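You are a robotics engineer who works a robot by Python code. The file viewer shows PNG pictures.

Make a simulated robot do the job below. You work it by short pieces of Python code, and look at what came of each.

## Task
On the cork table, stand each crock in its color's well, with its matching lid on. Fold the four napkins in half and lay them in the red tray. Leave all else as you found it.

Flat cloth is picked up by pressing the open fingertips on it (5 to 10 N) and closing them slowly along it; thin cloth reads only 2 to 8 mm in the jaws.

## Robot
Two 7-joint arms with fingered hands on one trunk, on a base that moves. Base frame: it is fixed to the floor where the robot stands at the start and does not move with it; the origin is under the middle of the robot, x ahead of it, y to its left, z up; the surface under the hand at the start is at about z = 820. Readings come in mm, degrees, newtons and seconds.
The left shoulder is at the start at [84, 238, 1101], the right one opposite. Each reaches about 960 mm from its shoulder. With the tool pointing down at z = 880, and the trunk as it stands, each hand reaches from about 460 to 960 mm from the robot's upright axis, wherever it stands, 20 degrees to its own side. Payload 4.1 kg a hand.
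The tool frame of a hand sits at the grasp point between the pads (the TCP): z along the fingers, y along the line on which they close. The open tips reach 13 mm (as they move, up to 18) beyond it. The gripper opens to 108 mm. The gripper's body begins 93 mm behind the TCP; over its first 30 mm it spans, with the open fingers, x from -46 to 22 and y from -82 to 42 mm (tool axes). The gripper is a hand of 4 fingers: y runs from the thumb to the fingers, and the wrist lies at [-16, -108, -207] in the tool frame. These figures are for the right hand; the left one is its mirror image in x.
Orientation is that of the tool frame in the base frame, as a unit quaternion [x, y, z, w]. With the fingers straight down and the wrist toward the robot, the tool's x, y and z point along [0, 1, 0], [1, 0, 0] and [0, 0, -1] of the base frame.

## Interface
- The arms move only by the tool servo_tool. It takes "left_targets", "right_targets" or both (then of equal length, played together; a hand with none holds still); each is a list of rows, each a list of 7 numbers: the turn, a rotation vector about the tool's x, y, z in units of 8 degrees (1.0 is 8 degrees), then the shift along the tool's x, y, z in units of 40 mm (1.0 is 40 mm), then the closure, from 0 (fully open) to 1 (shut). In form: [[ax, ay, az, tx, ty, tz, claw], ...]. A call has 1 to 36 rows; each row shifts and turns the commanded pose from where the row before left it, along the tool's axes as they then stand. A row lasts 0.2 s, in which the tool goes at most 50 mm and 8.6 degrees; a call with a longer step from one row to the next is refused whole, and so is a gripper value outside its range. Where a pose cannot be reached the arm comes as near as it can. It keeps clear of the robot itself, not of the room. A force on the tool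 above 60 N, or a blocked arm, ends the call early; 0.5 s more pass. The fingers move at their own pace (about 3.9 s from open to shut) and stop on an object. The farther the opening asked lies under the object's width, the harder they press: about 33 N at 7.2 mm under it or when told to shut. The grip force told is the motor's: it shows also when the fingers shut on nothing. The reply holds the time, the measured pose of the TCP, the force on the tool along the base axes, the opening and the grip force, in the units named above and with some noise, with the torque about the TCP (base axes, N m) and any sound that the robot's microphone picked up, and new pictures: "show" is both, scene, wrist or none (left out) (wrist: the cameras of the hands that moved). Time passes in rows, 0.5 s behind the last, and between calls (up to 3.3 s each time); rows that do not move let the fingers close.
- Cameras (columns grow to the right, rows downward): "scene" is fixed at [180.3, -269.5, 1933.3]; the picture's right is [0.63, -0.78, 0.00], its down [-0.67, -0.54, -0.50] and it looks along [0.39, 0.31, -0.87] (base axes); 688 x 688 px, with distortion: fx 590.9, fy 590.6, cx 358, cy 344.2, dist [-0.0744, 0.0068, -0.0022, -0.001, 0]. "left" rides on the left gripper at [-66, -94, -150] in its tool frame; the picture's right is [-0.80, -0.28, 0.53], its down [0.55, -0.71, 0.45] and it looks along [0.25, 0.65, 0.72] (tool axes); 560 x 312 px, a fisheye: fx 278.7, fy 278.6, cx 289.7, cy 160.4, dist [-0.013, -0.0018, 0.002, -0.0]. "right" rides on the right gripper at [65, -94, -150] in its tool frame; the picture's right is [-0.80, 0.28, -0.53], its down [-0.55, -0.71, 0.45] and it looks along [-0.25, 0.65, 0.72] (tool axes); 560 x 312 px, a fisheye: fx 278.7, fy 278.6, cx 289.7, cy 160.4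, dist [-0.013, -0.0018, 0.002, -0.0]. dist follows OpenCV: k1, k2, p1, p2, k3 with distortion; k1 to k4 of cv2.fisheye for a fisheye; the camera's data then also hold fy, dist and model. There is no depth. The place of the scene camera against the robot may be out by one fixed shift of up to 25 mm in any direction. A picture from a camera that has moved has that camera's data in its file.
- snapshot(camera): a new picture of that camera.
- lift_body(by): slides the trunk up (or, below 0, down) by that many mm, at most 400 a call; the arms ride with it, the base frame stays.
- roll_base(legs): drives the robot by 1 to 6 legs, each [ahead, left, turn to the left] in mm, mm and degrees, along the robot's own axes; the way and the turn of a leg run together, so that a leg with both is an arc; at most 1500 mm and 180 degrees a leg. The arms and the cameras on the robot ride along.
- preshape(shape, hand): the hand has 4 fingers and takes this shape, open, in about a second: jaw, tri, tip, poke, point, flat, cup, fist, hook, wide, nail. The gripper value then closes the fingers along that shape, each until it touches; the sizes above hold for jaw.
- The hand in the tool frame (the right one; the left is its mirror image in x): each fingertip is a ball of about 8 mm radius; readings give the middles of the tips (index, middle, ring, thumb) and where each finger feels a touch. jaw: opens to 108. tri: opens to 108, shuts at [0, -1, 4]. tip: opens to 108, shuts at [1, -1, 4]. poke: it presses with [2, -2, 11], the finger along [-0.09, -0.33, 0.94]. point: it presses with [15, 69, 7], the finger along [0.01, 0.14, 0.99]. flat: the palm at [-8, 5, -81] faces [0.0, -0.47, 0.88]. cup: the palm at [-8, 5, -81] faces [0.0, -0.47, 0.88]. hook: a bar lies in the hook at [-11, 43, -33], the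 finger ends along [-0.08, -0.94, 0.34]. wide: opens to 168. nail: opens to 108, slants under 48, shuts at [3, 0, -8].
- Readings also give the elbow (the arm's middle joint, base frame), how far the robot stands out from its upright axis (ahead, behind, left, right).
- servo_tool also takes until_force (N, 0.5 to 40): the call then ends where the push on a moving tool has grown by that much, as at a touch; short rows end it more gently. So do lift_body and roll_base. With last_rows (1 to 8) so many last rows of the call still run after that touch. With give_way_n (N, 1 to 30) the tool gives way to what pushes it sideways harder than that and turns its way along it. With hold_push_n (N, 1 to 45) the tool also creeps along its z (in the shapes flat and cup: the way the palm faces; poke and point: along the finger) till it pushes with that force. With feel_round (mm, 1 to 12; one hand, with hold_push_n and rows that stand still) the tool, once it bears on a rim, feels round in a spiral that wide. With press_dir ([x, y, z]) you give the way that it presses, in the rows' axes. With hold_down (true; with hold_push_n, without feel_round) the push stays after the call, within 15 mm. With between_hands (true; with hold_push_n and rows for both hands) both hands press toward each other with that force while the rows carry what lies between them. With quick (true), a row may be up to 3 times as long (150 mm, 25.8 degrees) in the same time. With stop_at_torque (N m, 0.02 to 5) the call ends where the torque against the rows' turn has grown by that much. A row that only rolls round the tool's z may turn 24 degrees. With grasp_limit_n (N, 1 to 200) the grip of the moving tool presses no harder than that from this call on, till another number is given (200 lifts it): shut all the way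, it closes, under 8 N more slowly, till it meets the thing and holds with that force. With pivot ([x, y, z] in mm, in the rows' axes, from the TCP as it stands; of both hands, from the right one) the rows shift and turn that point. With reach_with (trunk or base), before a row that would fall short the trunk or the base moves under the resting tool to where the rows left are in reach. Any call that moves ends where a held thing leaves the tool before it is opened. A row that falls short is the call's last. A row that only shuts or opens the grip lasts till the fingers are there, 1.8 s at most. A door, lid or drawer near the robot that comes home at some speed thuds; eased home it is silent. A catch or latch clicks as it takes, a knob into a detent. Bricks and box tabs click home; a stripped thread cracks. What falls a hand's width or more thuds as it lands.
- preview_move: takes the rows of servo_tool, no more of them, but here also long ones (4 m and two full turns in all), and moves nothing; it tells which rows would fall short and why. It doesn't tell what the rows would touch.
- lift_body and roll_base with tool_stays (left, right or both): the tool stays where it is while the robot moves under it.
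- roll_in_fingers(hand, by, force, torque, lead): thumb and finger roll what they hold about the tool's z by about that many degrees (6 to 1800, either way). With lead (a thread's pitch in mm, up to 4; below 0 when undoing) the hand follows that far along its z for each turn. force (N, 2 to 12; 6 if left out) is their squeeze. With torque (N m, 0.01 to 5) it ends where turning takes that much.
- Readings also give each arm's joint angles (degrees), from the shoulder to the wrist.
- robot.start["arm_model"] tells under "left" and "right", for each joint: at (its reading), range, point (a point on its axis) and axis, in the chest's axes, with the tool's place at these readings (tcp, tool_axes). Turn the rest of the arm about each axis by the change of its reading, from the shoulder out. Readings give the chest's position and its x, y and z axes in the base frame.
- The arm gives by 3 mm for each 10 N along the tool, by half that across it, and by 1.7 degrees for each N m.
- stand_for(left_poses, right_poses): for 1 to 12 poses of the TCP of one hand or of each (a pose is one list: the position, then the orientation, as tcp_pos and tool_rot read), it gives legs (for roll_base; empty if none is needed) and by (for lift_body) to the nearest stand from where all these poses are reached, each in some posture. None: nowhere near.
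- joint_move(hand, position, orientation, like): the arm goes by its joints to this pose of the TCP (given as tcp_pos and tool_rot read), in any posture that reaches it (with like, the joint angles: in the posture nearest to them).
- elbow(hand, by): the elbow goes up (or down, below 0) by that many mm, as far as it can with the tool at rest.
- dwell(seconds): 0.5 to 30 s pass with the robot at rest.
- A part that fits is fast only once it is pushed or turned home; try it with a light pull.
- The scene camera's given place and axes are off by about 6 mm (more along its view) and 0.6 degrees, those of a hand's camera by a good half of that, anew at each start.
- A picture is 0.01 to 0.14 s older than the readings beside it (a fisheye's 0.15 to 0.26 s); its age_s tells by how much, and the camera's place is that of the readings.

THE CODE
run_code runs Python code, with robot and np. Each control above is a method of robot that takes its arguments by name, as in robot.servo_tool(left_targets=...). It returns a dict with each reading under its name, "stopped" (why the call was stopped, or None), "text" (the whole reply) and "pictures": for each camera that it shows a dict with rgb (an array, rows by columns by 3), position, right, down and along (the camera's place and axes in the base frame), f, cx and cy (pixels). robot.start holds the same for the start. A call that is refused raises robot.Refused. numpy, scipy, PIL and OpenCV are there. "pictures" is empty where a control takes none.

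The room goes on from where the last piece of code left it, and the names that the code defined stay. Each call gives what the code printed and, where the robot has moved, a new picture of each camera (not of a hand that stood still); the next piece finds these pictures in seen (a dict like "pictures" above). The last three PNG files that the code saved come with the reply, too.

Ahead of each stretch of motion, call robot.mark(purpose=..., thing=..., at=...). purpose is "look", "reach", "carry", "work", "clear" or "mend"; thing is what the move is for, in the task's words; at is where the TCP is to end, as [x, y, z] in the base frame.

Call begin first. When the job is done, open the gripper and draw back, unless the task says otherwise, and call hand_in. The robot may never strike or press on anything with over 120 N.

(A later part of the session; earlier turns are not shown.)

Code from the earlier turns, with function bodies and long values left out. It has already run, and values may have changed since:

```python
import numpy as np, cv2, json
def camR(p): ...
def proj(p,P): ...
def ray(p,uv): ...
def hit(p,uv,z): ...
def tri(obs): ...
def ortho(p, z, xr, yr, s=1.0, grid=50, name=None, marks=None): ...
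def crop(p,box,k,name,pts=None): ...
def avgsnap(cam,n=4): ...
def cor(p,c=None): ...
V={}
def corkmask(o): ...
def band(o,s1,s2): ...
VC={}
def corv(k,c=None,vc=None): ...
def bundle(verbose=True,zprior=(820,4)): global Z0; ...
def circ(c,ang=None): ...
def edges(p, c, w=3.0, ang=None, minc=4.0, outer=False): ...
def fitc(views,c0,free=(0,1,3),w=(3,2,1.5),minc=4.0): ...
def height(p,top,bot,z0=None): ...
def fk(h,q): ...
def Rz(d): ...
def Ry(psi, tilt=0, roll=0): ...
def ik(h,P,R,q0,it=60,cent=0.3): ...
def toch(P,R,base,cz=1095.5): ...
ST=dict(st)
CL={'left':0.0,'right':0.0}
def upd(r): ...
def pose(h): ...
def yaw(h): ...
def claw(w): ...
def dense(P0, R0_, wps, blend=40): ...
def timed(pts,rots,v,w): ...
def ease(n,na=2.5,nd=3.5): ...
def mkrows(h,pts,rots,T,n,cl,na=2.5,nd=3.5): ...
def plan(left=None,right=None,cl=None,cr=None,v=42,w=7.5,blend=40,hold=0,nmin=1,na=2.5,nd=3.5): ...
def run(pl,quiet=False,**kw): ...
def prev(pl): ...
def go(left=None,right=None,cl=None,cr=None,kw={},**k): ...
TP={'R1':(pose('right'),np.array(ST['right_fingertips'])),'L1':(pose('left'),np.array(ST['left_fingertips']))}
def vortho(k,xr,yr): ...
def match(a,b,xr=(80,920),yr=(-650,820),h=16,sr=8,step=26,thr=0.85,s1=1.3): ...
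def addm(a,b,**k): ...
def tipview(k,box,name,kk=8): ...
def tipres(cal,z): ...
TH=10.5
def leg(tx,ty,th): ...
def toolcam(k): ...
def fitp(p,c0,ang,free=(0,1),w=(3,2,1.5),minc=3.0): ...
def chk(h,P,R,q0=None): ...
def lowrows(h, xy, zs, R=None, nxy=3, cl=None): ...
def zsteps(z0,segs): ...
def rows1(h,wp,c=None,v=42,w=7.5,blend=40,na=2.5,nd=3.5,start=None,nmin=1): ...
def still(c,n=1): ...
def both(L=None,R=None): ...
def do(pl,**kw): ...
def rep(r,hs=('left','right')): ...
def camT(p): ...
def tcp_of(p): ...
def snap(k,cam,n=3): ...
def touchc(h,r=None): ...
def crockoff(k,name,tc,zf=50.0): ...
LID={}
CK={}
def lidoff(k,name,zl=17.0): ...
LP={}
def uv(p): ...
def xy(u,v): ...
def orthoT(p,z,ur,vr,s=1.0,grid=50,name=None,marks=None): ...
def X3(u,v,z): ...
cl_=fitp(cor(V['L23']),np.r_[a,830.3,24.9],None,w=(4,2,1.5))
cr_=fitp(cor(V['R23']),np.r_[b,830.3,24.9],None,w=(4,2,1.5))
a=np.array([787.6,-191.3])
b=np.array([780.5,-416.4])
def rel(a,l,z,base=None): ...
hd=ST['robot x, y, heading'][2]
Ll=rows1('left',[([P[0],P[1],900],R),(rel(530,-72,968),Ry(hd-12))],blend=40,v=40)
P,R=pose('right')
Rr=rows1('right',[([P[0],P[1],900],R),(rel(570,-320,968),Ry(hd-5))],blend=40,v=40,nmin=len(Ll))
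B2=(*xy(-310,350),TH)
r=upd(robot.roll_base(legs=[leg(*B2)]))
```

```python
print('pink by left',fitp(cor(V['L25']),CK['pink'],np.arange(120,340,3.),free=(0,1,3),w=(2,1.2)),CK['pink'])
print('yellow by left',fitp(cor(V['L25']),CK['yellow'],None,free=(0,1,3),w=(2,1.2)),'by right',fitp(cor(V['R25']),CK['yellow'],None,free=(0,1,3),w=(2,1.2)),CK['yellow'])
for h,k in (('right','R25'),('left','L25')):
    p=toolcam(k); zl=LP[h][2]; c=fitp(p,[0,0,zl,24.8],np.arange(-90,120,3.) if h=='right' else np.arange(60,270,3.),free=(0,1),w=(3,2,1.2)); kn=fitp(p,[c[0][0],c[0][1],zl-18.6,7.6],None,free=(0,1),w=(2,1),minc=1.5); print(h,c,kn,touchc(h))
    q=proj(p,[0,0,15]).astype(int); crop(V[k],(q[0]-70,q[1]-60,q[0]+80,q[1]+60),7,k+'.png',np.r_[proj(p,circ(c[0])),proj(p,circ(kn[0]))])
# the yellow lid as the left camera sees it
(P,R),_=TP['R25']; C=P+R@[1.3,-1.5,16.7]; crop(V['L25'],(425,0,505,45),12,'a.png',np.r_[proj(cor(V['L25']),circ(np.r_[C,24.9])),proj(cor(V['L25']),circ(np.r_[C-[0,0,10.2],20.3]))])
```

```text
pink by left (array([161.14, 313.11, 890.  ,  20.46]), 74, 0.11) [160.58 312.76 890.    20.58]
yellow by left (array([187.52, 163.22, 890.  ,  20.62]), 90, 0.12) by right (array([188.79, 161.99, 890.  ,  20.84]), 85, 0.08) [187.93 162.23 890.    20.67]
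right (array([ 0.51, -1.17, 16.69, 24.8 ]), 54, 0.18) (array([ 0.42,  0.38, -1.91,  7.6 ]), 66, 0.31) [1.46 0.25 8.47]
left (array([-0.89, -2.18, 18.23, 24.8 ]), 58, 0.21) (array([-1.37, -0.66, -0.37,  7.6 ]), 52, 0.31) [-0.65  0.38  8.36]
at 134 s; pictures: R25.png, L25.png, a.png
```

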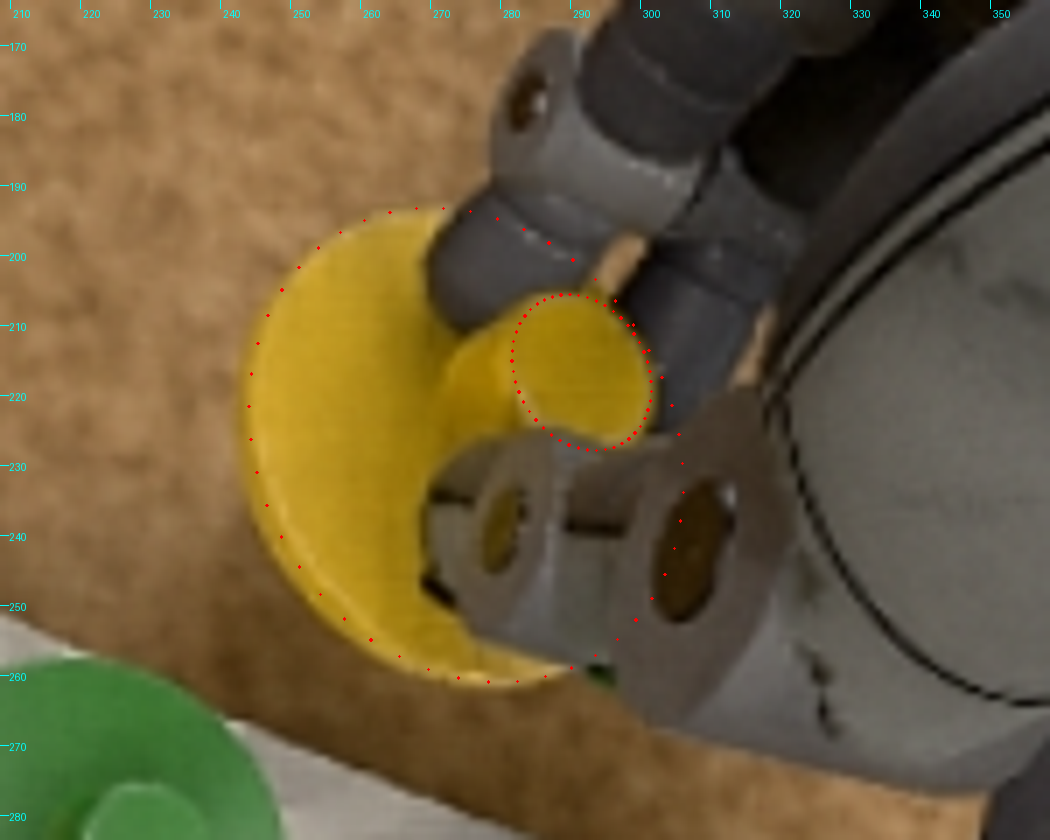

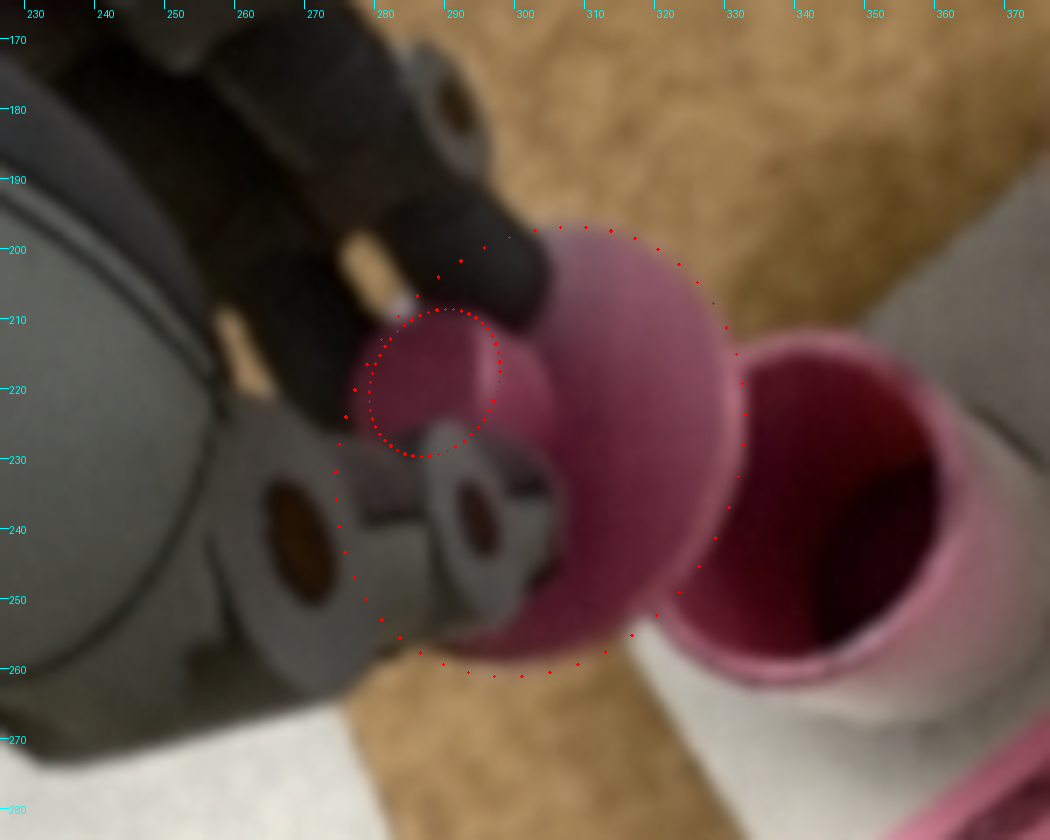

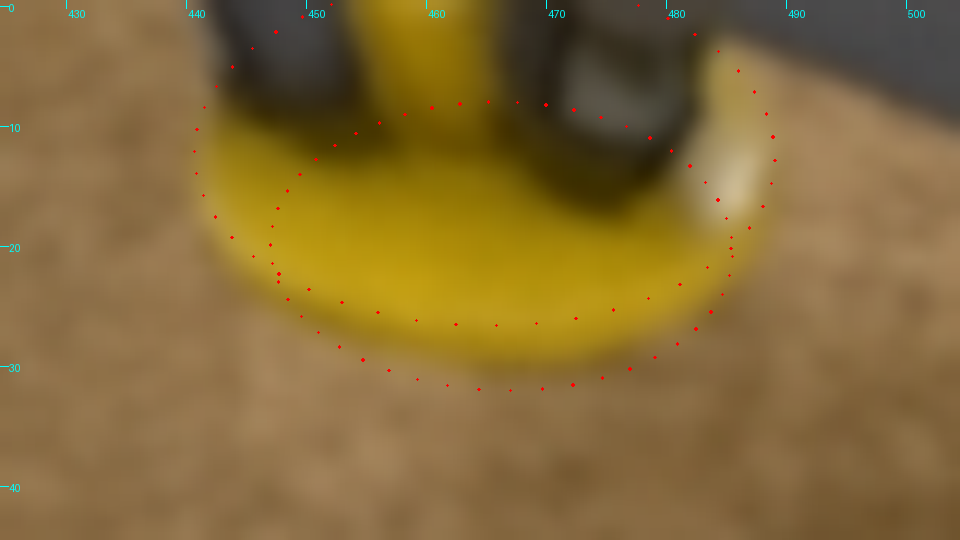

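```python
P,R=pose('left'); Rg=Ry(0); t=np.array([161.1,313.0])-(Rg@[-0.3,-0.8,0])[:2]
robot.mark(purpose='carry',thing='pink lid onto the pink crock',at=[float(t[0]),float(t[1]),911])
r=run(lowrows('left',t,zsteps(P[2],[(925,5),(919,3),(906,1.6)]),R=Rg,nxy=5),until_force=6)
snap('L26','left',3); crop(V['L26'],(240,60,560,312),4,'b.png')
# napkin corners
orthoT(corv('S4'),821,(110,720),(360,700),2.0,50,'a.png'); orthoT(corv('S3'),821,(110,720),(-680,-90),2.0,50,'c.png')
```

```text
t 138.0 stopped: stopped in row 20 (left hand): the force on the tool changed by as much as was asked; the commanded pose now lies on the row's line, as far along as the tool got
  left [162.2 313.1 911.2] yaw -0.2 z [ 0.  0. -1.] F [-0.7, 0.9, 2.9] w 9.3 g 14.0 
     q [60.6, 21.8, -76.5, 118.4, 25.6, -96.4, 89.2] elb [-11.0, 661.0, 1063.0] 
     tips [[-8.9, 10.3, 4.5], [8.6, 9.4, 3.8], [26.3, -4.3, -71.0], [-0.6, -13.6, 3.1]] touch [[-5.9, 6.7, 4.5], [4.8, 5.7, 5.1], None, [-1.5, -7.9, 2.3]] mean None
at 138 s; pictures: scene, left, b.png, a.png, c.png
```

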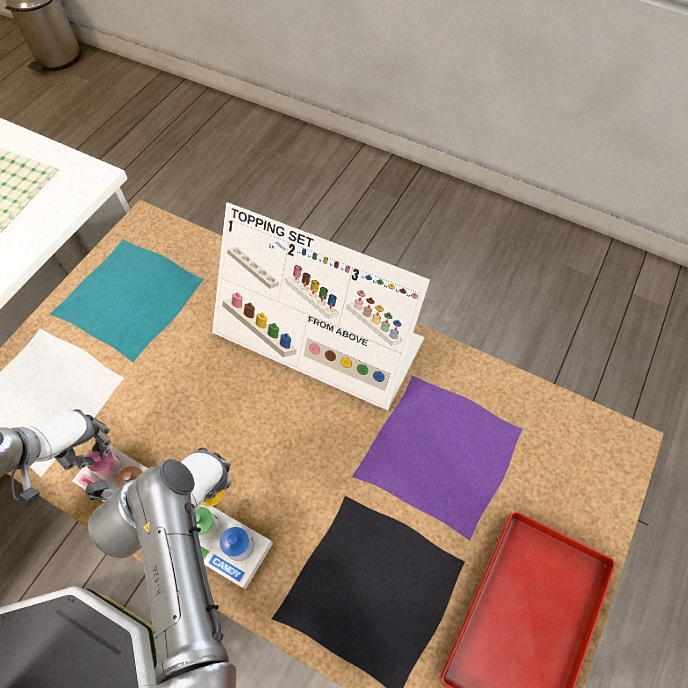

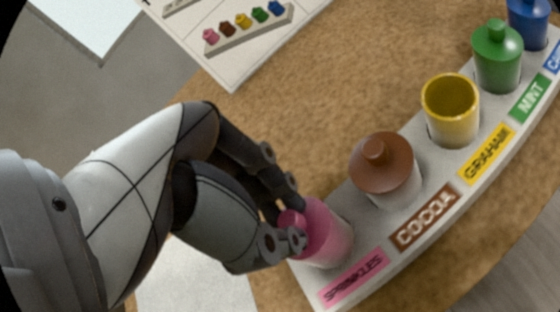

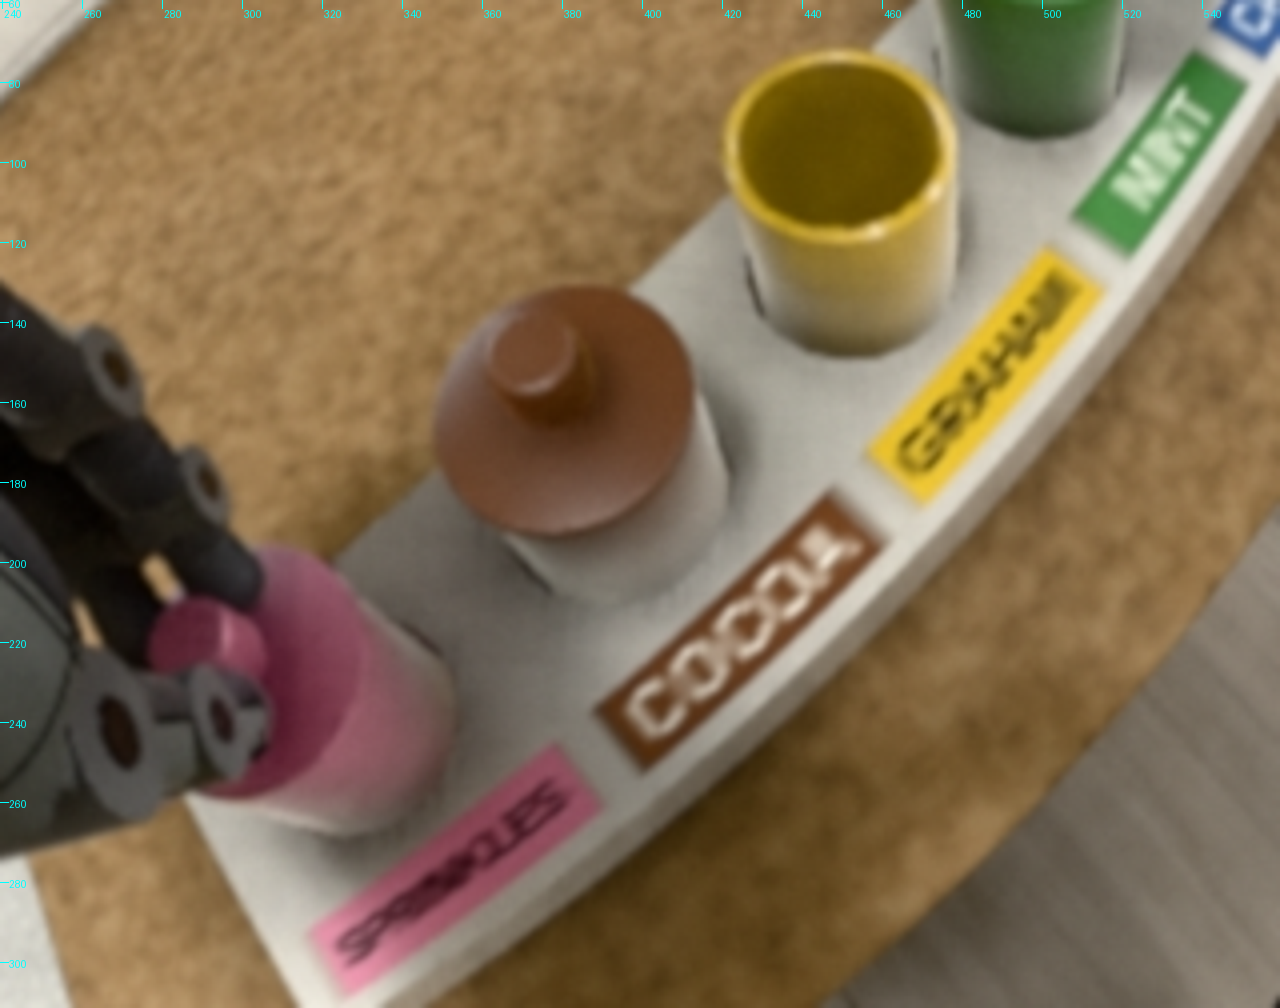

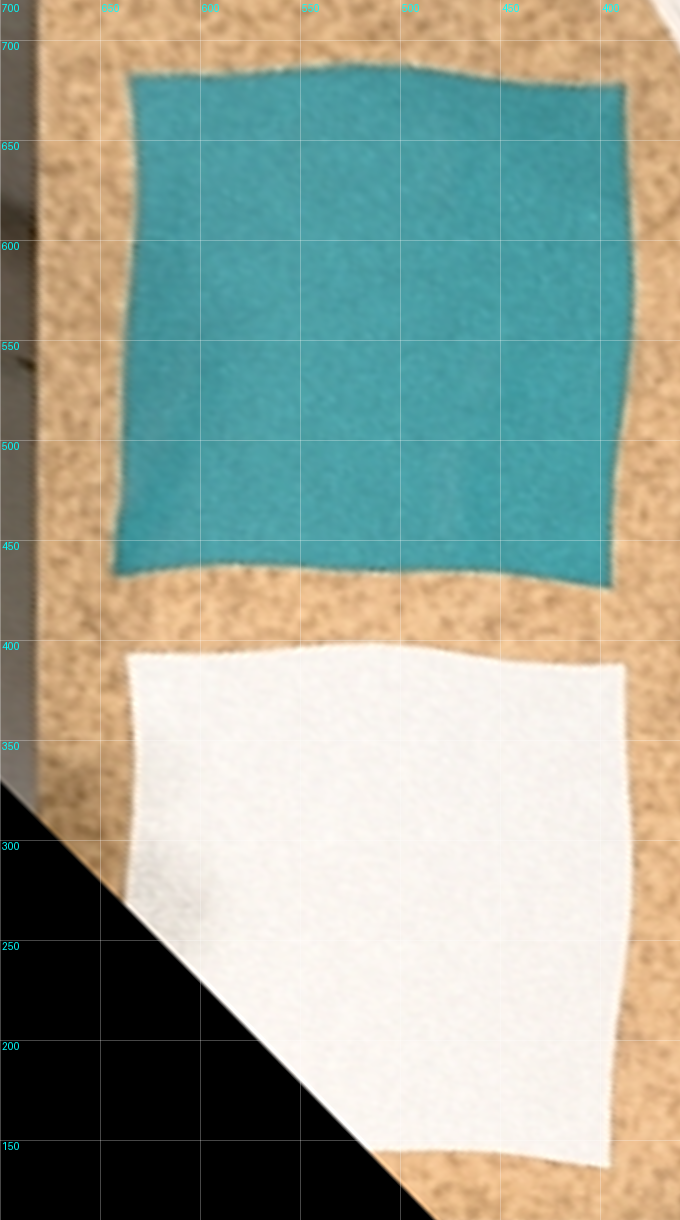

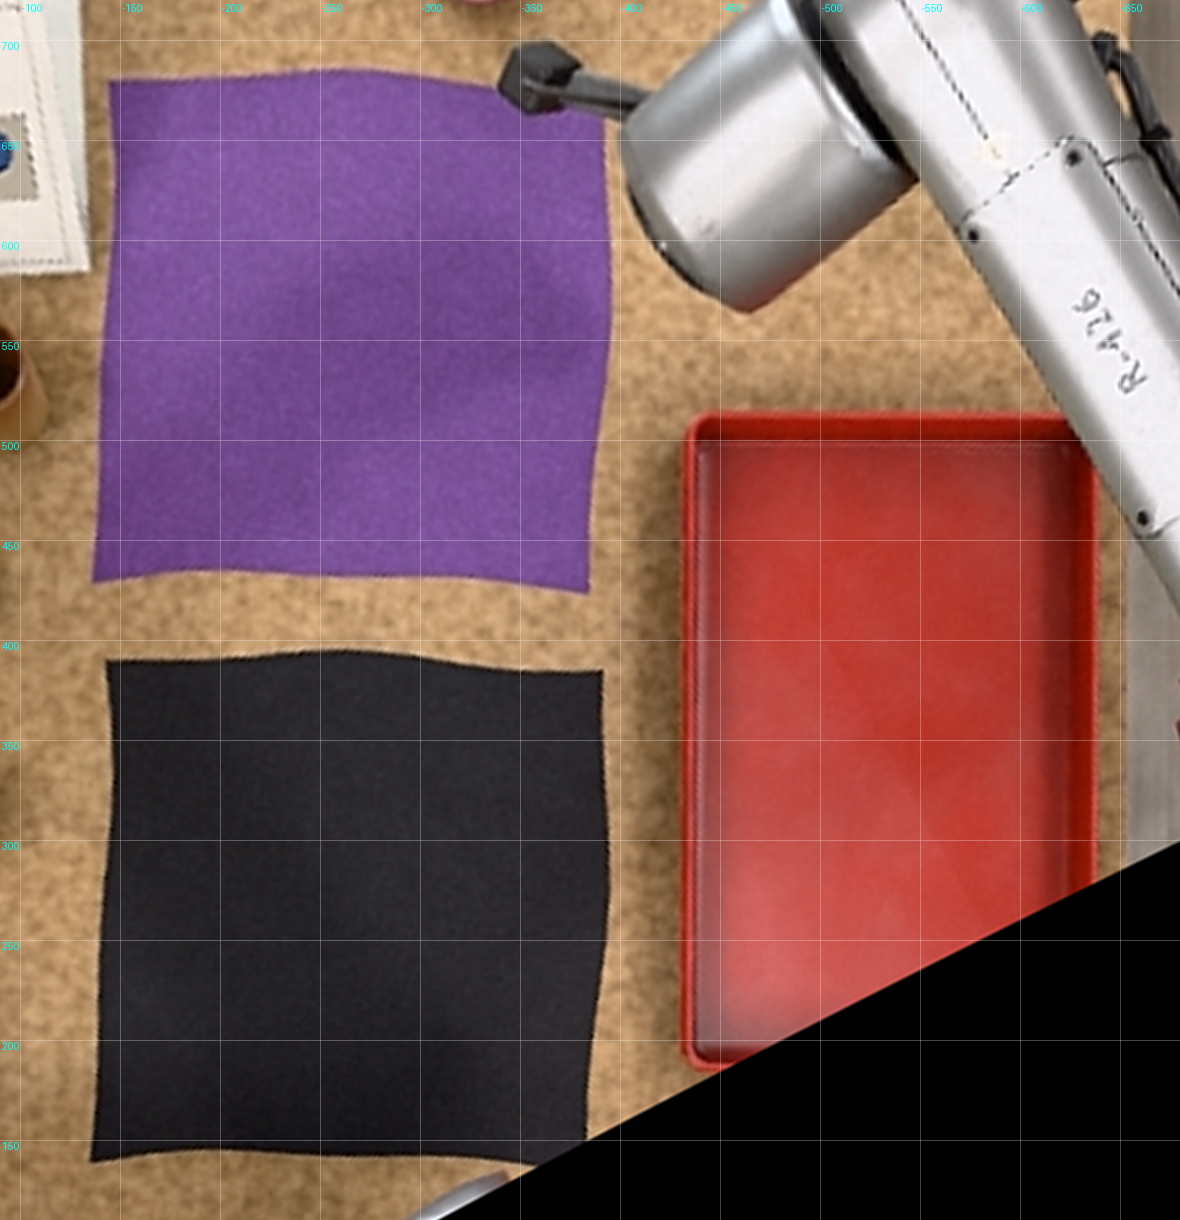

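```python
robot.mark(purpose='clear',thing='pink lid',at=list(map(float,X3(268,596,945))))
run(both(L=still(claw(30))),quiet=True); print(ST['left_width'])
P,R=pose('left')
Ll=rows1('left',[([P[0],P[1],962],Ry(0)),(X3(268,596,945),Ry(TH-8))],c=lambda i,n: claw(33) if i<3 else claw(46),blend=35,v=38)
P,R=pose('right'); w=CK['yellow']; Rg=Ry(6); off=Rg@np.r_[0.4,-0.4,0]+[-0.3,0.3,0]
Rr=still(CL['right'],5)+rows1('right',[([w[0]-off[0]+6,w[1]-off[1]-8,962],None),([w[0]-off[0],w[1]-off[1],931],Rg)],blend=30,nd=4,v=26)
robot.mark(purpose='carry',thing='yellow lid onto the yellow crock',at=[float(w[0]),float(w[1]),910])
print(len(Ll),len(Rr)); r=do(both(Ll,Rr))
snap('R27','right',4); snap('L27','left'); snap('S27','scene'); lidoff('R27','yellow',LP['right'][2])
(P,R),_=TP['R27']; print('by assumed',(P+R@np.r_[0.4,-0.4,27]).round(2),touchc('right'))
```

```text
30.4
13 13
t 143.6 stopped: None
  left [154.7 634.5 944.4] yaw 2.4 z [ 0.004 -0.001 -1.   ] F [-0.1, 0.8, 0.2] w 44.6 g 0.0 
     q [45.4, 66.7, -59.0, 130.7, 36.4, -70.8, 69.1] elb [-198.0, 890.0, 1144.0] 
     tips [[-9.8, 31.5, 3.9], [8.7, 31.0, 4.8], [27.5, -7.5, -60.0], [3.4, -30.7, 3.9]] touch None mean None
  right [188.9 162.  931.1] yaw 6.3 z [ 0.    -0.003 -1.   ] F [0.2, 0.2, -1.1] w 8.0 g 13.6 
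     q [64.4, 72.4, -70.6, 126.9, -133.8, 72.8, -97.9] elb [41.0, -184.0, 1235.0] 
     tips [[9.3, 8.8, 4.2], [-9.6, 8.5, 4.5], [-27.9, -4.2, -70.3], [0.5, -15.3, 2.5]] touch [[5.5, 5.7, 4.0], [-5.8, 4.7, 3.6], None, [0.7, -9.1, 2.4]] mean None
TCP [188.8 161.9 931.1] rim cam (array([187.49, 161.47, 890.  ,  21.1 ]), 46, 0.2) rim known [187.93 162.23] 
lid (array([ 1.49, -2.53, 16.69, 24.8 ]), 53, 0.2) [186.14 162.97 904.44] knob (array([ 1.18, -0.08, -2.11,  7.6 ]), 50, 0.21) 
move [ 1.35 -1.5 ] by known [ 1.79 -0.74]
by assumed [188.38 162.12 904.14] [ 0.38 -0.82  8.29]
at 144 s; pictures: scene, right, left, a.png
```

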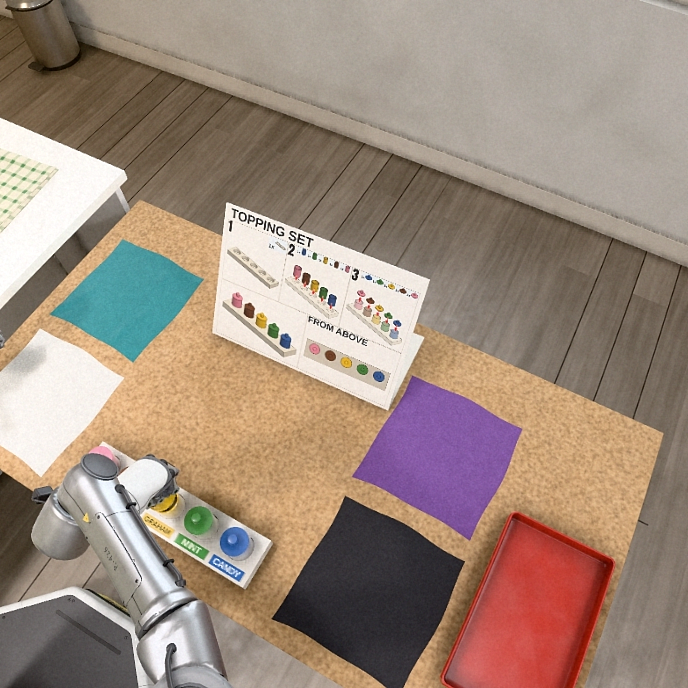

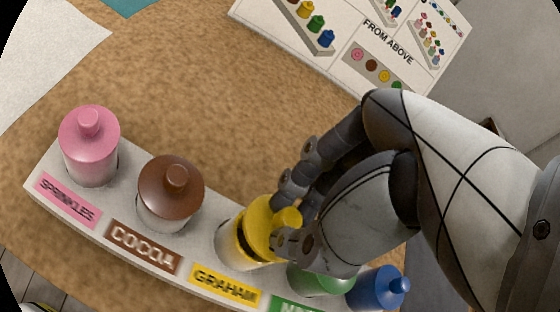

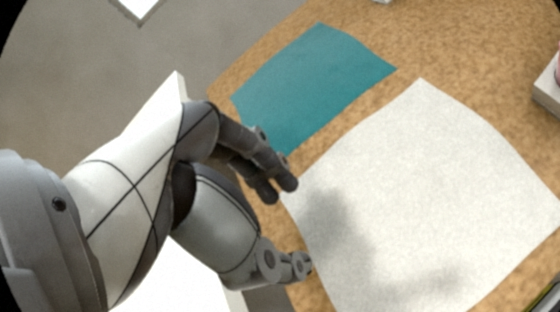

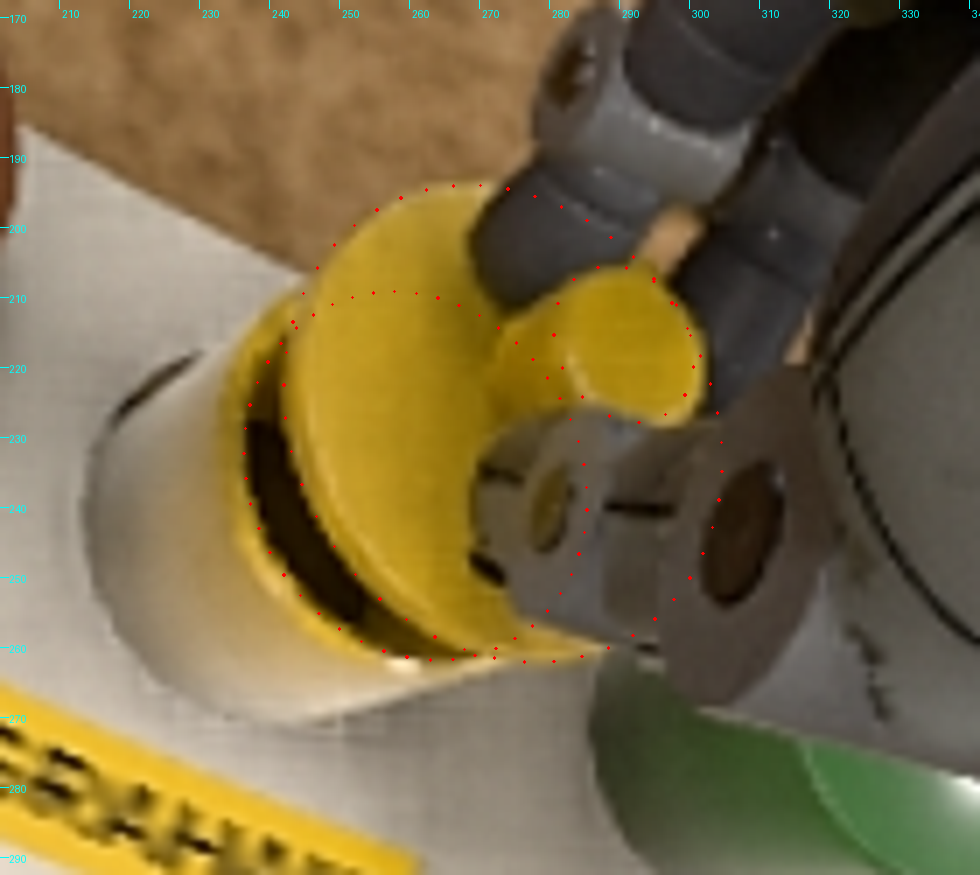

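```python
P,R=pose('right')
r=run(lowrows('right',P[:2]+[-0.5,-0.5],zsteps(P[2],[(921,3.4),(904,1.6)]),R=Ry(yaw('right'))),until_force=6)
# tray rim by stereo, white table edge, reach at the tray
print('tray corner',tri([(corv('S4'),(614,558.5)),(corv('R22'),(92,150))]),tri([(corv('S4'),(614,558.5)),(corv('L22'),(307,163))]))
crop(corv('S4'),(430,495,630,688),5,'a.png'); crop(corv('R22'),(0,90,130,312),5,'b.png')
for z in (890,910,930): print(z,[uv(p).round() for p in hit(corv('L27'),[(177,71),(186,100),(222,284),(232,311)],z)])
for T in ((-130,-93,-50),(-150,-150,-45),(-200,-150,-40),(-130,-40,-55)):
    B=(*xy(T[0],T[1]),TH+T[2]); print(T)
    for v_,z,tl in ((-620,960,0),(-500,840,20),(-480,900,20)):
        o=[]
        for h,du,toe in (('left',90,-8),('right',-90,8)):
            Pc,Rc=toch(X3(344+du,v_,z),Ry(TH-90+toe,tl),B,1225); q,e,mg,pts=ik(h,Pc,Rc,ST[h+'_joint angles']); o.append((Pc[:2].round().tolist(),q.round().tolist(),round(e),round(mg),round(pts[3][2]+1225)))
        print('  ',o)
```

```text
t 147.0 stopped: stopped in row 14 (right hand): the force on the tool changed by as much as was asked; the commanded pose now lies on the row's line, as far along as the tool got
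  right [188.6 161.2 909.1] yaw 5.9 z [ 0.001  0.004 -1.   ] F [-0.8, 0.0, 1.0] w 8.6 g 13.7 
     q [62.0, 71.4, -71.4, 126.1, -137.0, 71.6, -96.6] elb [41.0, -183.0, 1221.0] 
     tips [[8.7, 9.1, 5.2], [-10.1, 8.1, 3.4], [-27.9, -4.2, -70.3], [0.5, -15.3, 2.5]] touch [[5.9, 5.5, 5.0], [-5.7, 5.2, 3.2], None, [1.3, -8.7, 2.5]] mean None
tray corner (array([ 608.792916  , -523.59608435,  849.69584906]), [array([-0.4,  0.5]), array([ 0.5, -0.9])]) (array([ 611.3292818 , -523.95586829,  845.01794292]), [array([-0.5, -0.1]), array([ 0.1, -0.7])])
890 [array([865., 708.]), array([673., 696.]), array([290., 713.]), array([258., 712.])]
910 [array([797., 692.]), array([624., 681.]), array([278., 696.]), array([249., 695.])]
930 [array([729., 676.]), array([575., 666.]), array([266., 680.]), array([239., 679.])]
(-130, -93, -50)
   [([766.0, 93.0], [70.0, 41.0, -66.0, 82.0, 76.0, -52.0, 6.0], 0, 62, 1174), ([651.0, -45.0], [100.0, 32.0, -101.0, 86.0, -111.0, 77.0, -68.0], 0, 38, 1327)]
   [([674.0, 170.0], [47.0, 58.0, -74.0, 100.0, 42.0, -13.0, 28.0], 0, 44, 1105), ([559.0, 33.0], [100.0, 1.0, -118.0, 85.0, -119.0, 88.0, -33.0], 0, 24, 1260)]
   [([659.0, 183.0], [49.0, 64.0, -71.0, 109.0, 47.0, -17.0, 26.0], 0, 35, 1141), ([543.0, 45.0], [110.0, 2.0, -116.0, 90.0, -111.0, 88.0, -32.0], 0, 25, 1319)]
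(-150, -150, -45)
   [([745.0, 81.0], [70.0, 42.0, -66.0, 86.0, 78.0, -52.0, 4.0], 0, 58, 1175), ([618.0, -47.0], [102.0, 31.0, -103.0, 91.0, -108.0, 80.0, -59.0], 0, 35, 1340)]
   [([660.0, 165.0], [52.0, 60.0, -80.0, 101.0, 50.0, -8.0, 21.0], 0, 43, 1129), ([533.0, 38.0], [101.0, -2.0, -118.0, 84.0, -113.0, 91.0, -29.0], 0, 21, 1258)]
   [([646.0, 180.0], [54.0, 66.0, -76.0, 110.0, 57.0, -13.0, 18.0], 0, 34, 1165), ([519.0, 52.0], [111.0, -2.0, -116.0, 89.0, -105.0, 90.0, -29.0], 0, 21, 1319)]
(-200, -150, -40)
   [([788.0, 47.0], [74.0, 32.0, -64.0, 68.0, 86.0, -54.0, -12.0], 0, 55, 1177), ([650.0, -68.0], [100.0, 32.0, -103.0, 84.0, -107.0, 80.0, -62.0], 0, 35, 1330)]
   [([711.0, 139.0], [72.0, 52.0, -107.0, 88.0, 56.0, 10.0, 27.0], 0, 40, 1192), ([573.0, 24.0], [99.0, 0.0, -117.0, 77.0, -113.0, 91.0, -34.0], 0, 23, 1249)]
   [([698.0, 155.0], [63.0, 59.0, -78.0, 98.0, 96.0, -16.0, -18.0], 0, 46, 1179), ([560.0, 39.0], [108.0, 1.0, -116.0, 82.0, -105.0, 90.0, -34.0], 0, 24, 1307)]
(-130, -40, -55)
   [([799.0, 129.0], [71.0, 41.0, -65.0, 75.0, 78.0, -52.0, 4.0], 0, 63, 1175), ([695.0, -18.0], [98.0, 28.0, -99.0, 75.0, -111.0, 73.0, -79.0], 0, 42, 1308)]
   [([700.0, 198.0], [47.0, 57.0, -72.0, 96.0, 41.0, -13.0, 30.0], 0, 48, 1103), ([597.0, 51.0], [99.0, 2.0, -116.0, 80.0, -124.0, 84.0, -41.0], 0, 25, 1253)]
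   [([684.0, 210.0], [48.0, 64.0, -69.0, 105.0, 46.0, -18.0, 29.0], 0, 39, 1137), ([581.0, 62.0], [107.0, 3.0, -114.0, 86.0, -117.0, 85.0, -40.0], 0, 26, 1310)]
at 147 s; pictures: scene, right, a.png, b.png
```

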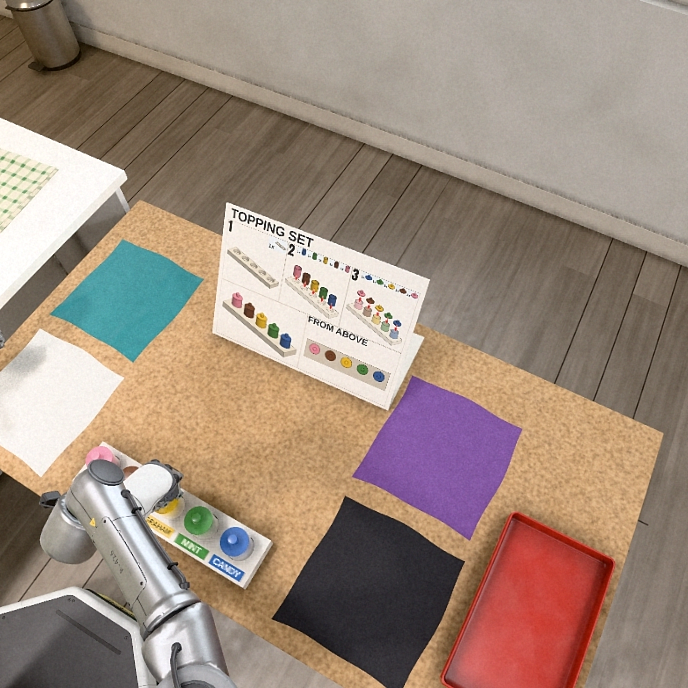

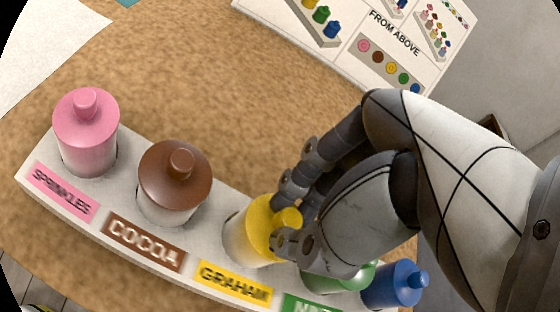

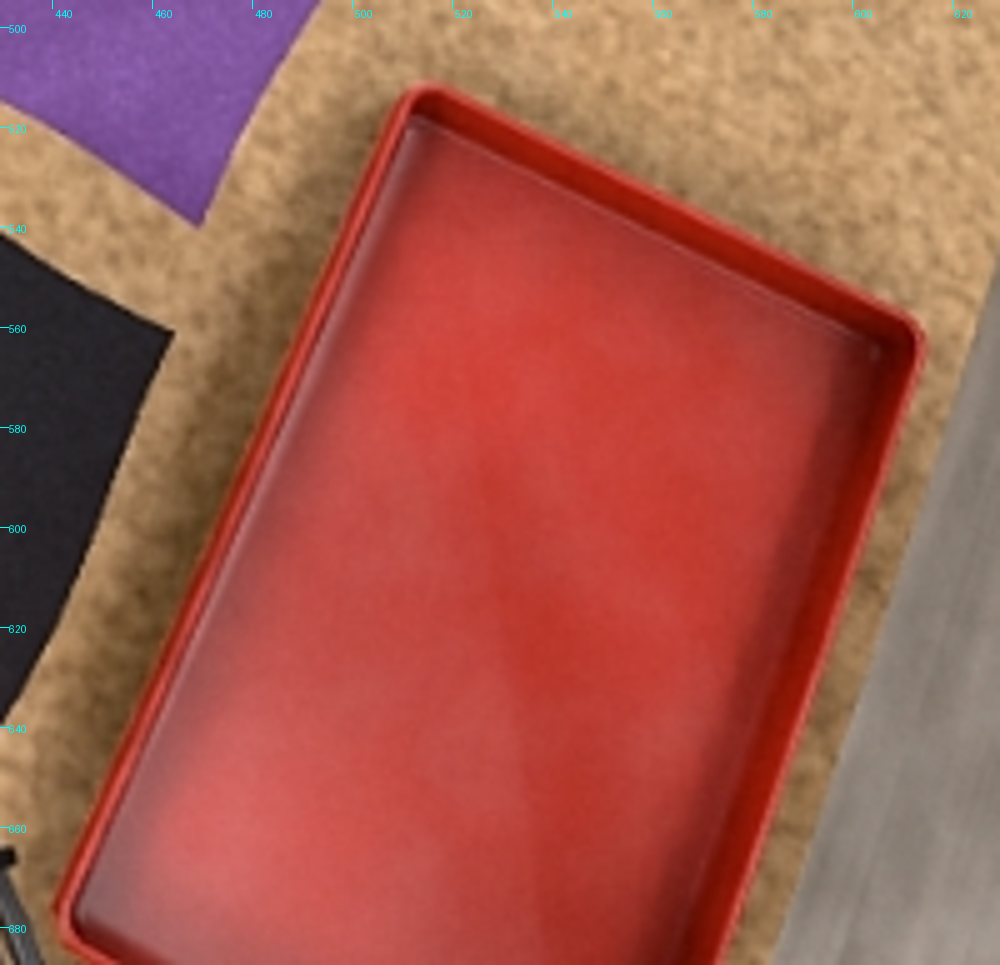

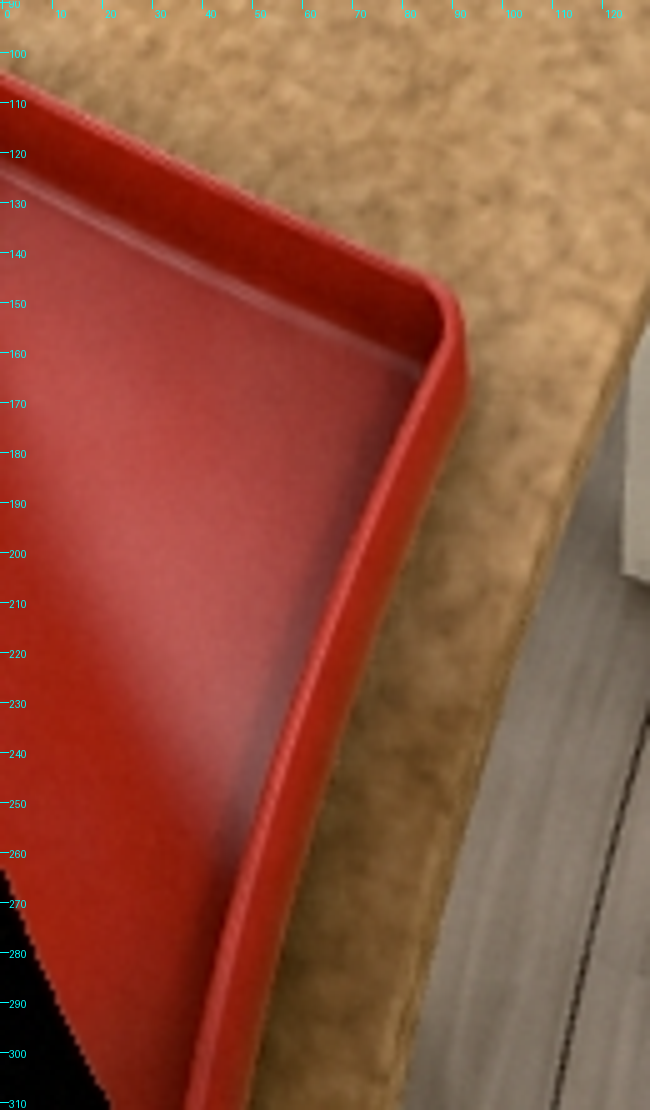

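```python
robot.mark(purpose='clear',thing='yellow lid',at=[189,161,960])
run(both(R=still(claw(30))),quiet=True); print(ST['right_width'])
TOE=8; OPEN=48
P,R=pose('right'); tR=X3(265,426,843); tL=X3(268.5,604,843)
Rr=rows1('right',[([P[0],P[1],965],Ry(6)),(np.r_[tR[:2],960],Ry(TH+TOE)),(tR,Ry(TH+TOE))],c=lambda i,n: claw(33) if i<3 else claw(OPEN),blend=40,v=40,nd=5)
Ll=rows1('left',[(tL,Ry(TH-TOE))],c=claw(OPEN),v=20,nd=4); Ll=still(CL['left'],len(Rr)-len(Ll))+Ll
robot.mark(purpose='reach',thing='white napkin',at=list(map(float,tR)))
r=do(both(Ll,Rr))
snap('S28','scene'); snap('R28','right'); snap('L28','left'); crop(V['S28'],(70,430,270,590),6,'a.png')
```

```text
29.8
t 152.9 stopped: None
  left [153.8 643.3 842.8] yaw 2.4 z [ 0.003 -0.003 -1.   ] F [0.1, 0.0, 1.1] w 46.9 g 0.1 
     q [35.9, 61.1, -62.4, 121.7, 23.9, -62.9, 68.2] elb [-216.0, 875.0, 1084.0] 
     tips [[-9.8, 31.5, 3.9], [9.7, 31.5, 4.7], [27.5, -7.5, -60.0], [3.0, -31.7, 2.7]] touch None mean None
  right [182.9 467.2 843.5] yaw 18.7 z [-0.     0.003 -1.   ] F [-0.2, -0.2, 0.0] w 44.5 g 0.1 
     q [71.0, 25.4, -77.5, 95.5, -143.3, 76.6, -97.2] elb [131.0, 94.0, 1136.0] 
     tips [[8.3, 32.2, 3.2], [-10.1, 30.9, 4.2], [-27.6, -6.6, -60.2], [-3.3, -31.1, 3.2]] touch None mean None
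at 153 s; pictures: scene, right, left, a.png
```

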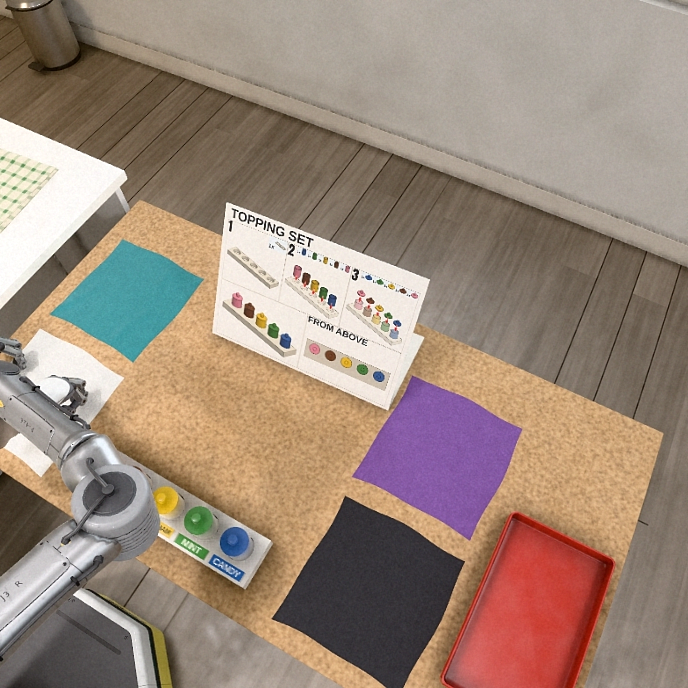

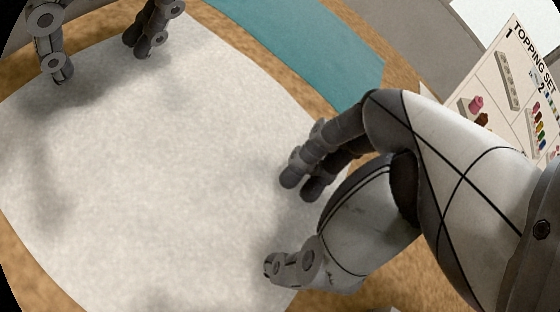

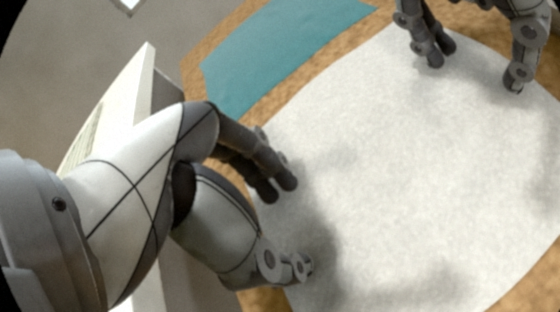

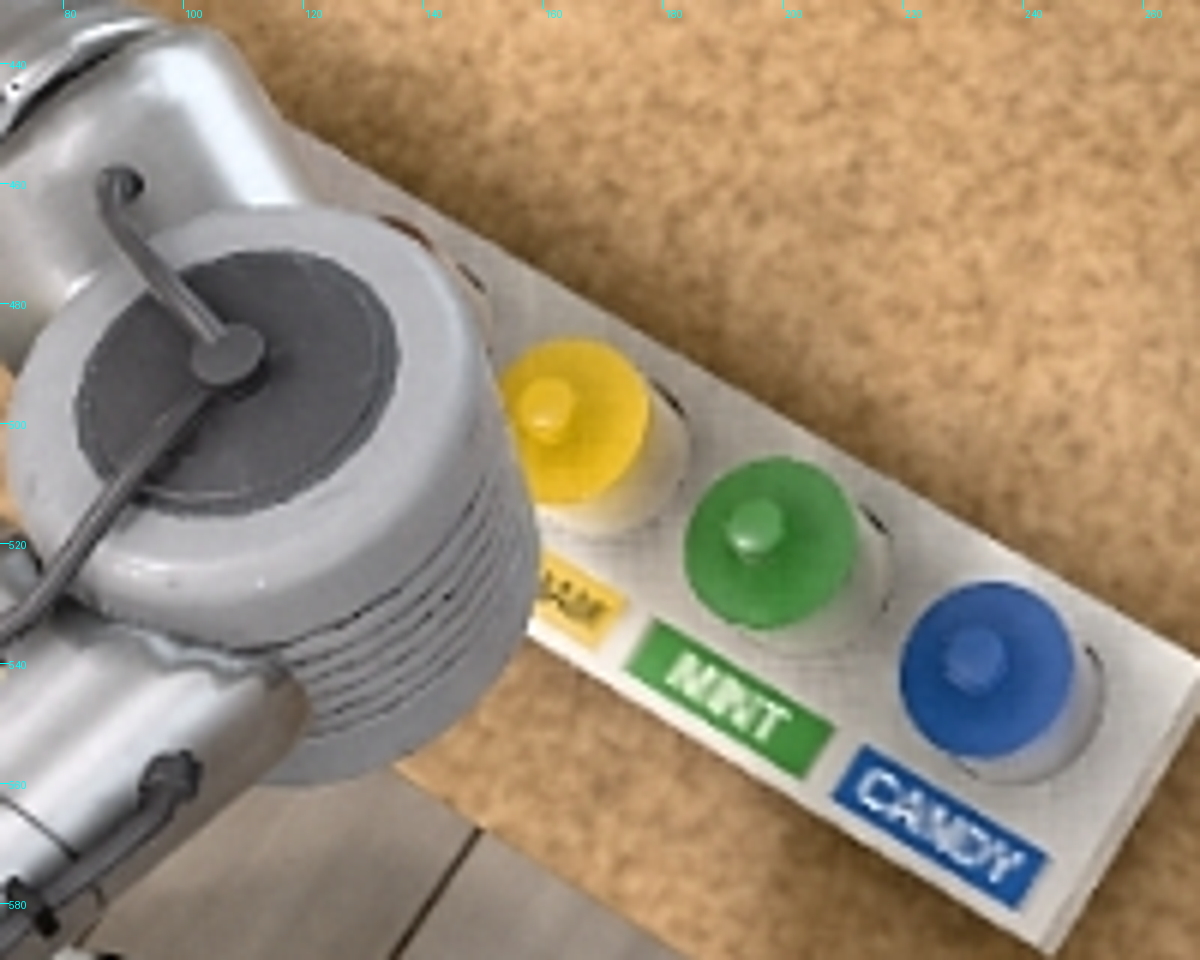

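```python
robot.mark(purpose='work',thing='white napkin: pinch along its middle',at=list(map(float,X3(265,426,834))))
def dz(d,c,n): return [[0.,0.,0.,0.,0.,d/40./n,float(c)] for _ in range(n)]
c=claw(OPEN)
r=run(both(dz(5,c,2)+still(c,5),dz(5,c,2)+still(c,5)),hold_push_n=7,grasp_limit_n=30)
print(r['text'][:600])
```

```text
t 154.8 stopped: None
  left [154.1 642.7 833. ] yaw 2.4 z [ 0.007 -0.004 -1.   ] F [-0.3, 0.8, 6.5] w 47.7 g 0.1 
     q [35.1, 60.1, -62.6, 120.3, 22.7, -62.1, 68.1] elb [-217.0, 872.0, 1076.0] 
     tips [[-9.8, 31.5, 3.9], [9.7, 31.1, 4.3], [27.5, -7.5, -60.0], [3.0, -31.7, 2.7]] touch None mean [-0.23, 0.81, 3.9]
  right [182.6 467.5 833.4] yaw 18.7 z [ 0.002  0.003 -1.   ] F [2.1, 0.4, 6.7] w 47.3 g 0.0 
     q [70.3, 24.9, -78.2, 94.6, -144.3, 75.6, -96.9] elb [129.0, 96.0, 1130.0] 
     tips [[8.3, 32.2, 3.2], [-8.5, 31.0, 4.0], [-27.6, -6.6, -60.2], [-3.3, -31.1, 3.2]] touch None mean [2.05, -0.03, 6.14]
time_s: 154.8
left_tcp_pos: [154.1, 642.7, 833.0]
left_tool_rot: [0.692, 0.722, 0.001, 0.004]
left_ft_force: [-0.3, 0.8, 6.5]
left_mean force: [-0.23, 0.81, 3.9]
left_ft_torque: [-0.03, 0.02, 0.05]
left_width: 47.7
left_grasp_force: 0.1
left_shape: tri
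left_fingertips: [[-9.8, 31.5, 3.9], [9.7, 31.1, 4.3], [27.5, -7.5, -60.0], [3.0, -31.7, 2.7]]
left_joint angles: [35.1, 60.1, -62.6, 120.3, 22.7, -62.1, 68.1]
left_elbow: [-217.0, 872.0, 1076.0]
right_tcp_pos: [182.6, 467.5, 833.4]
right_tool_rot: [0.583, 0.813, 0.002, 0.0]
right_ft_force: [2.1, 0.4, 6.7]
right_mean force: [2.05, -0.03, 6.14]
r
at 155 s; pictures: scene, right, left
```

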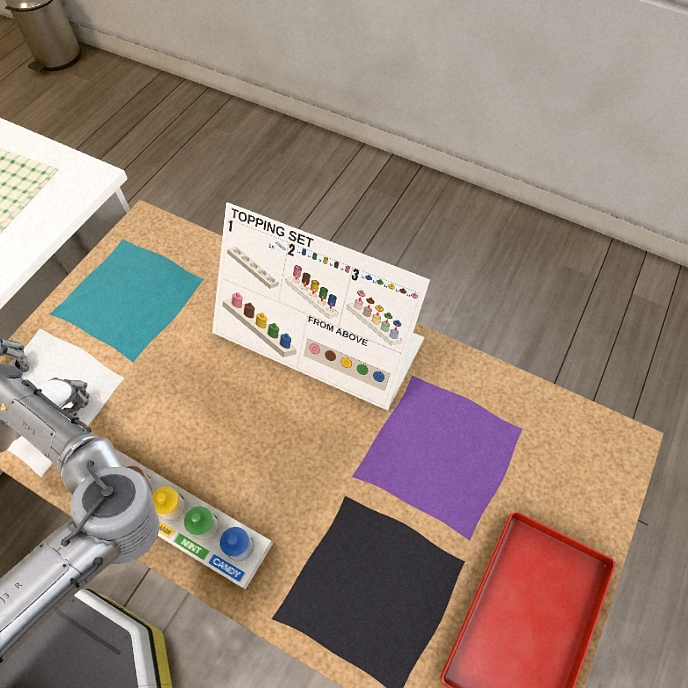

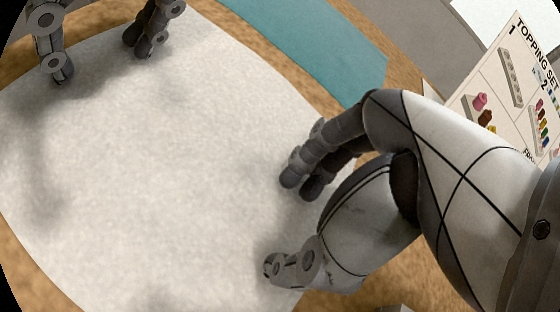

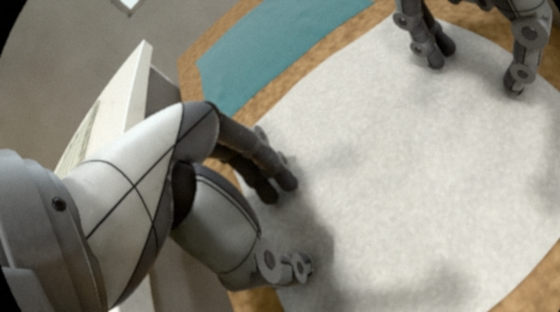

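```python
print(ST['right_ft_torque'],ST['left_ft_torque'])
c0=claw(OPEN); rows=[[0.,0.,0.,0.,0.,0.,float(c)] for c in np.linspace(c0,1,14)[1:]]+still(1.0,3)
r=run(both(rows,list(rows)),hold_push_n=7); print(ST['right_ft_torque'],ST['left_ft_torque'])
snap('R29','right',2); snap('L29','left',2); crop(V['R29'],(0,0,400,312),3,'a.png'); crop(V['L29'],(160,0,560,312),3,'b.png')
```

```text
[0.1, 0.26, 0.24] [-0.03, 0.02, 0.05]
t 155.9 stopped: stopped in row 2 (right hand): the held thing left the tool; the commanded pose is now the measured one
  left [155.2 642.1 833.2] yaw 2.3 z [ 0.01  -0.007 -1.   ] F [1.6, 0.1, 2.3] w 37.0 g 0.0 
     q [35.1, 60.2, -62.5, 120.3, 22.7, -61.9, 68.1] elb [-217.0, 872.0, 1076.0] 
     tips [[-10.2, 27.8, 5.7], [8.9, 27.6, 4.4], [27.2, -7.3, -59.4], [1.7, -25.1, 3.4]] touch None mean [2.82, -0.26, 4.3]
  right [183.5 467.8 833.5] yaw 18.7 z [ 0.006  0.008 -1.   ] F [1.8, 0.2, 2.1] w 38.6 g 0.1 
     q [70.4, 25.0, -78.2, 94.8, -144.6, 75.6, -96.7] elb [129.0, 95.0, 1130.0] 
     tips [[8.5, 26.8, 5.4], [-10.7, 26.6, 4.0], [-27.6, -6.6, -60.2], [-1.7, -27.8, 3.2]] touch None mean [4.51, 1.49, 4.42]
[0.04, 0.23, 0.11] [-0.01, -0.04, 0.08]
at 156 s; pictures: scene, right, left, a.png, b.png
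```

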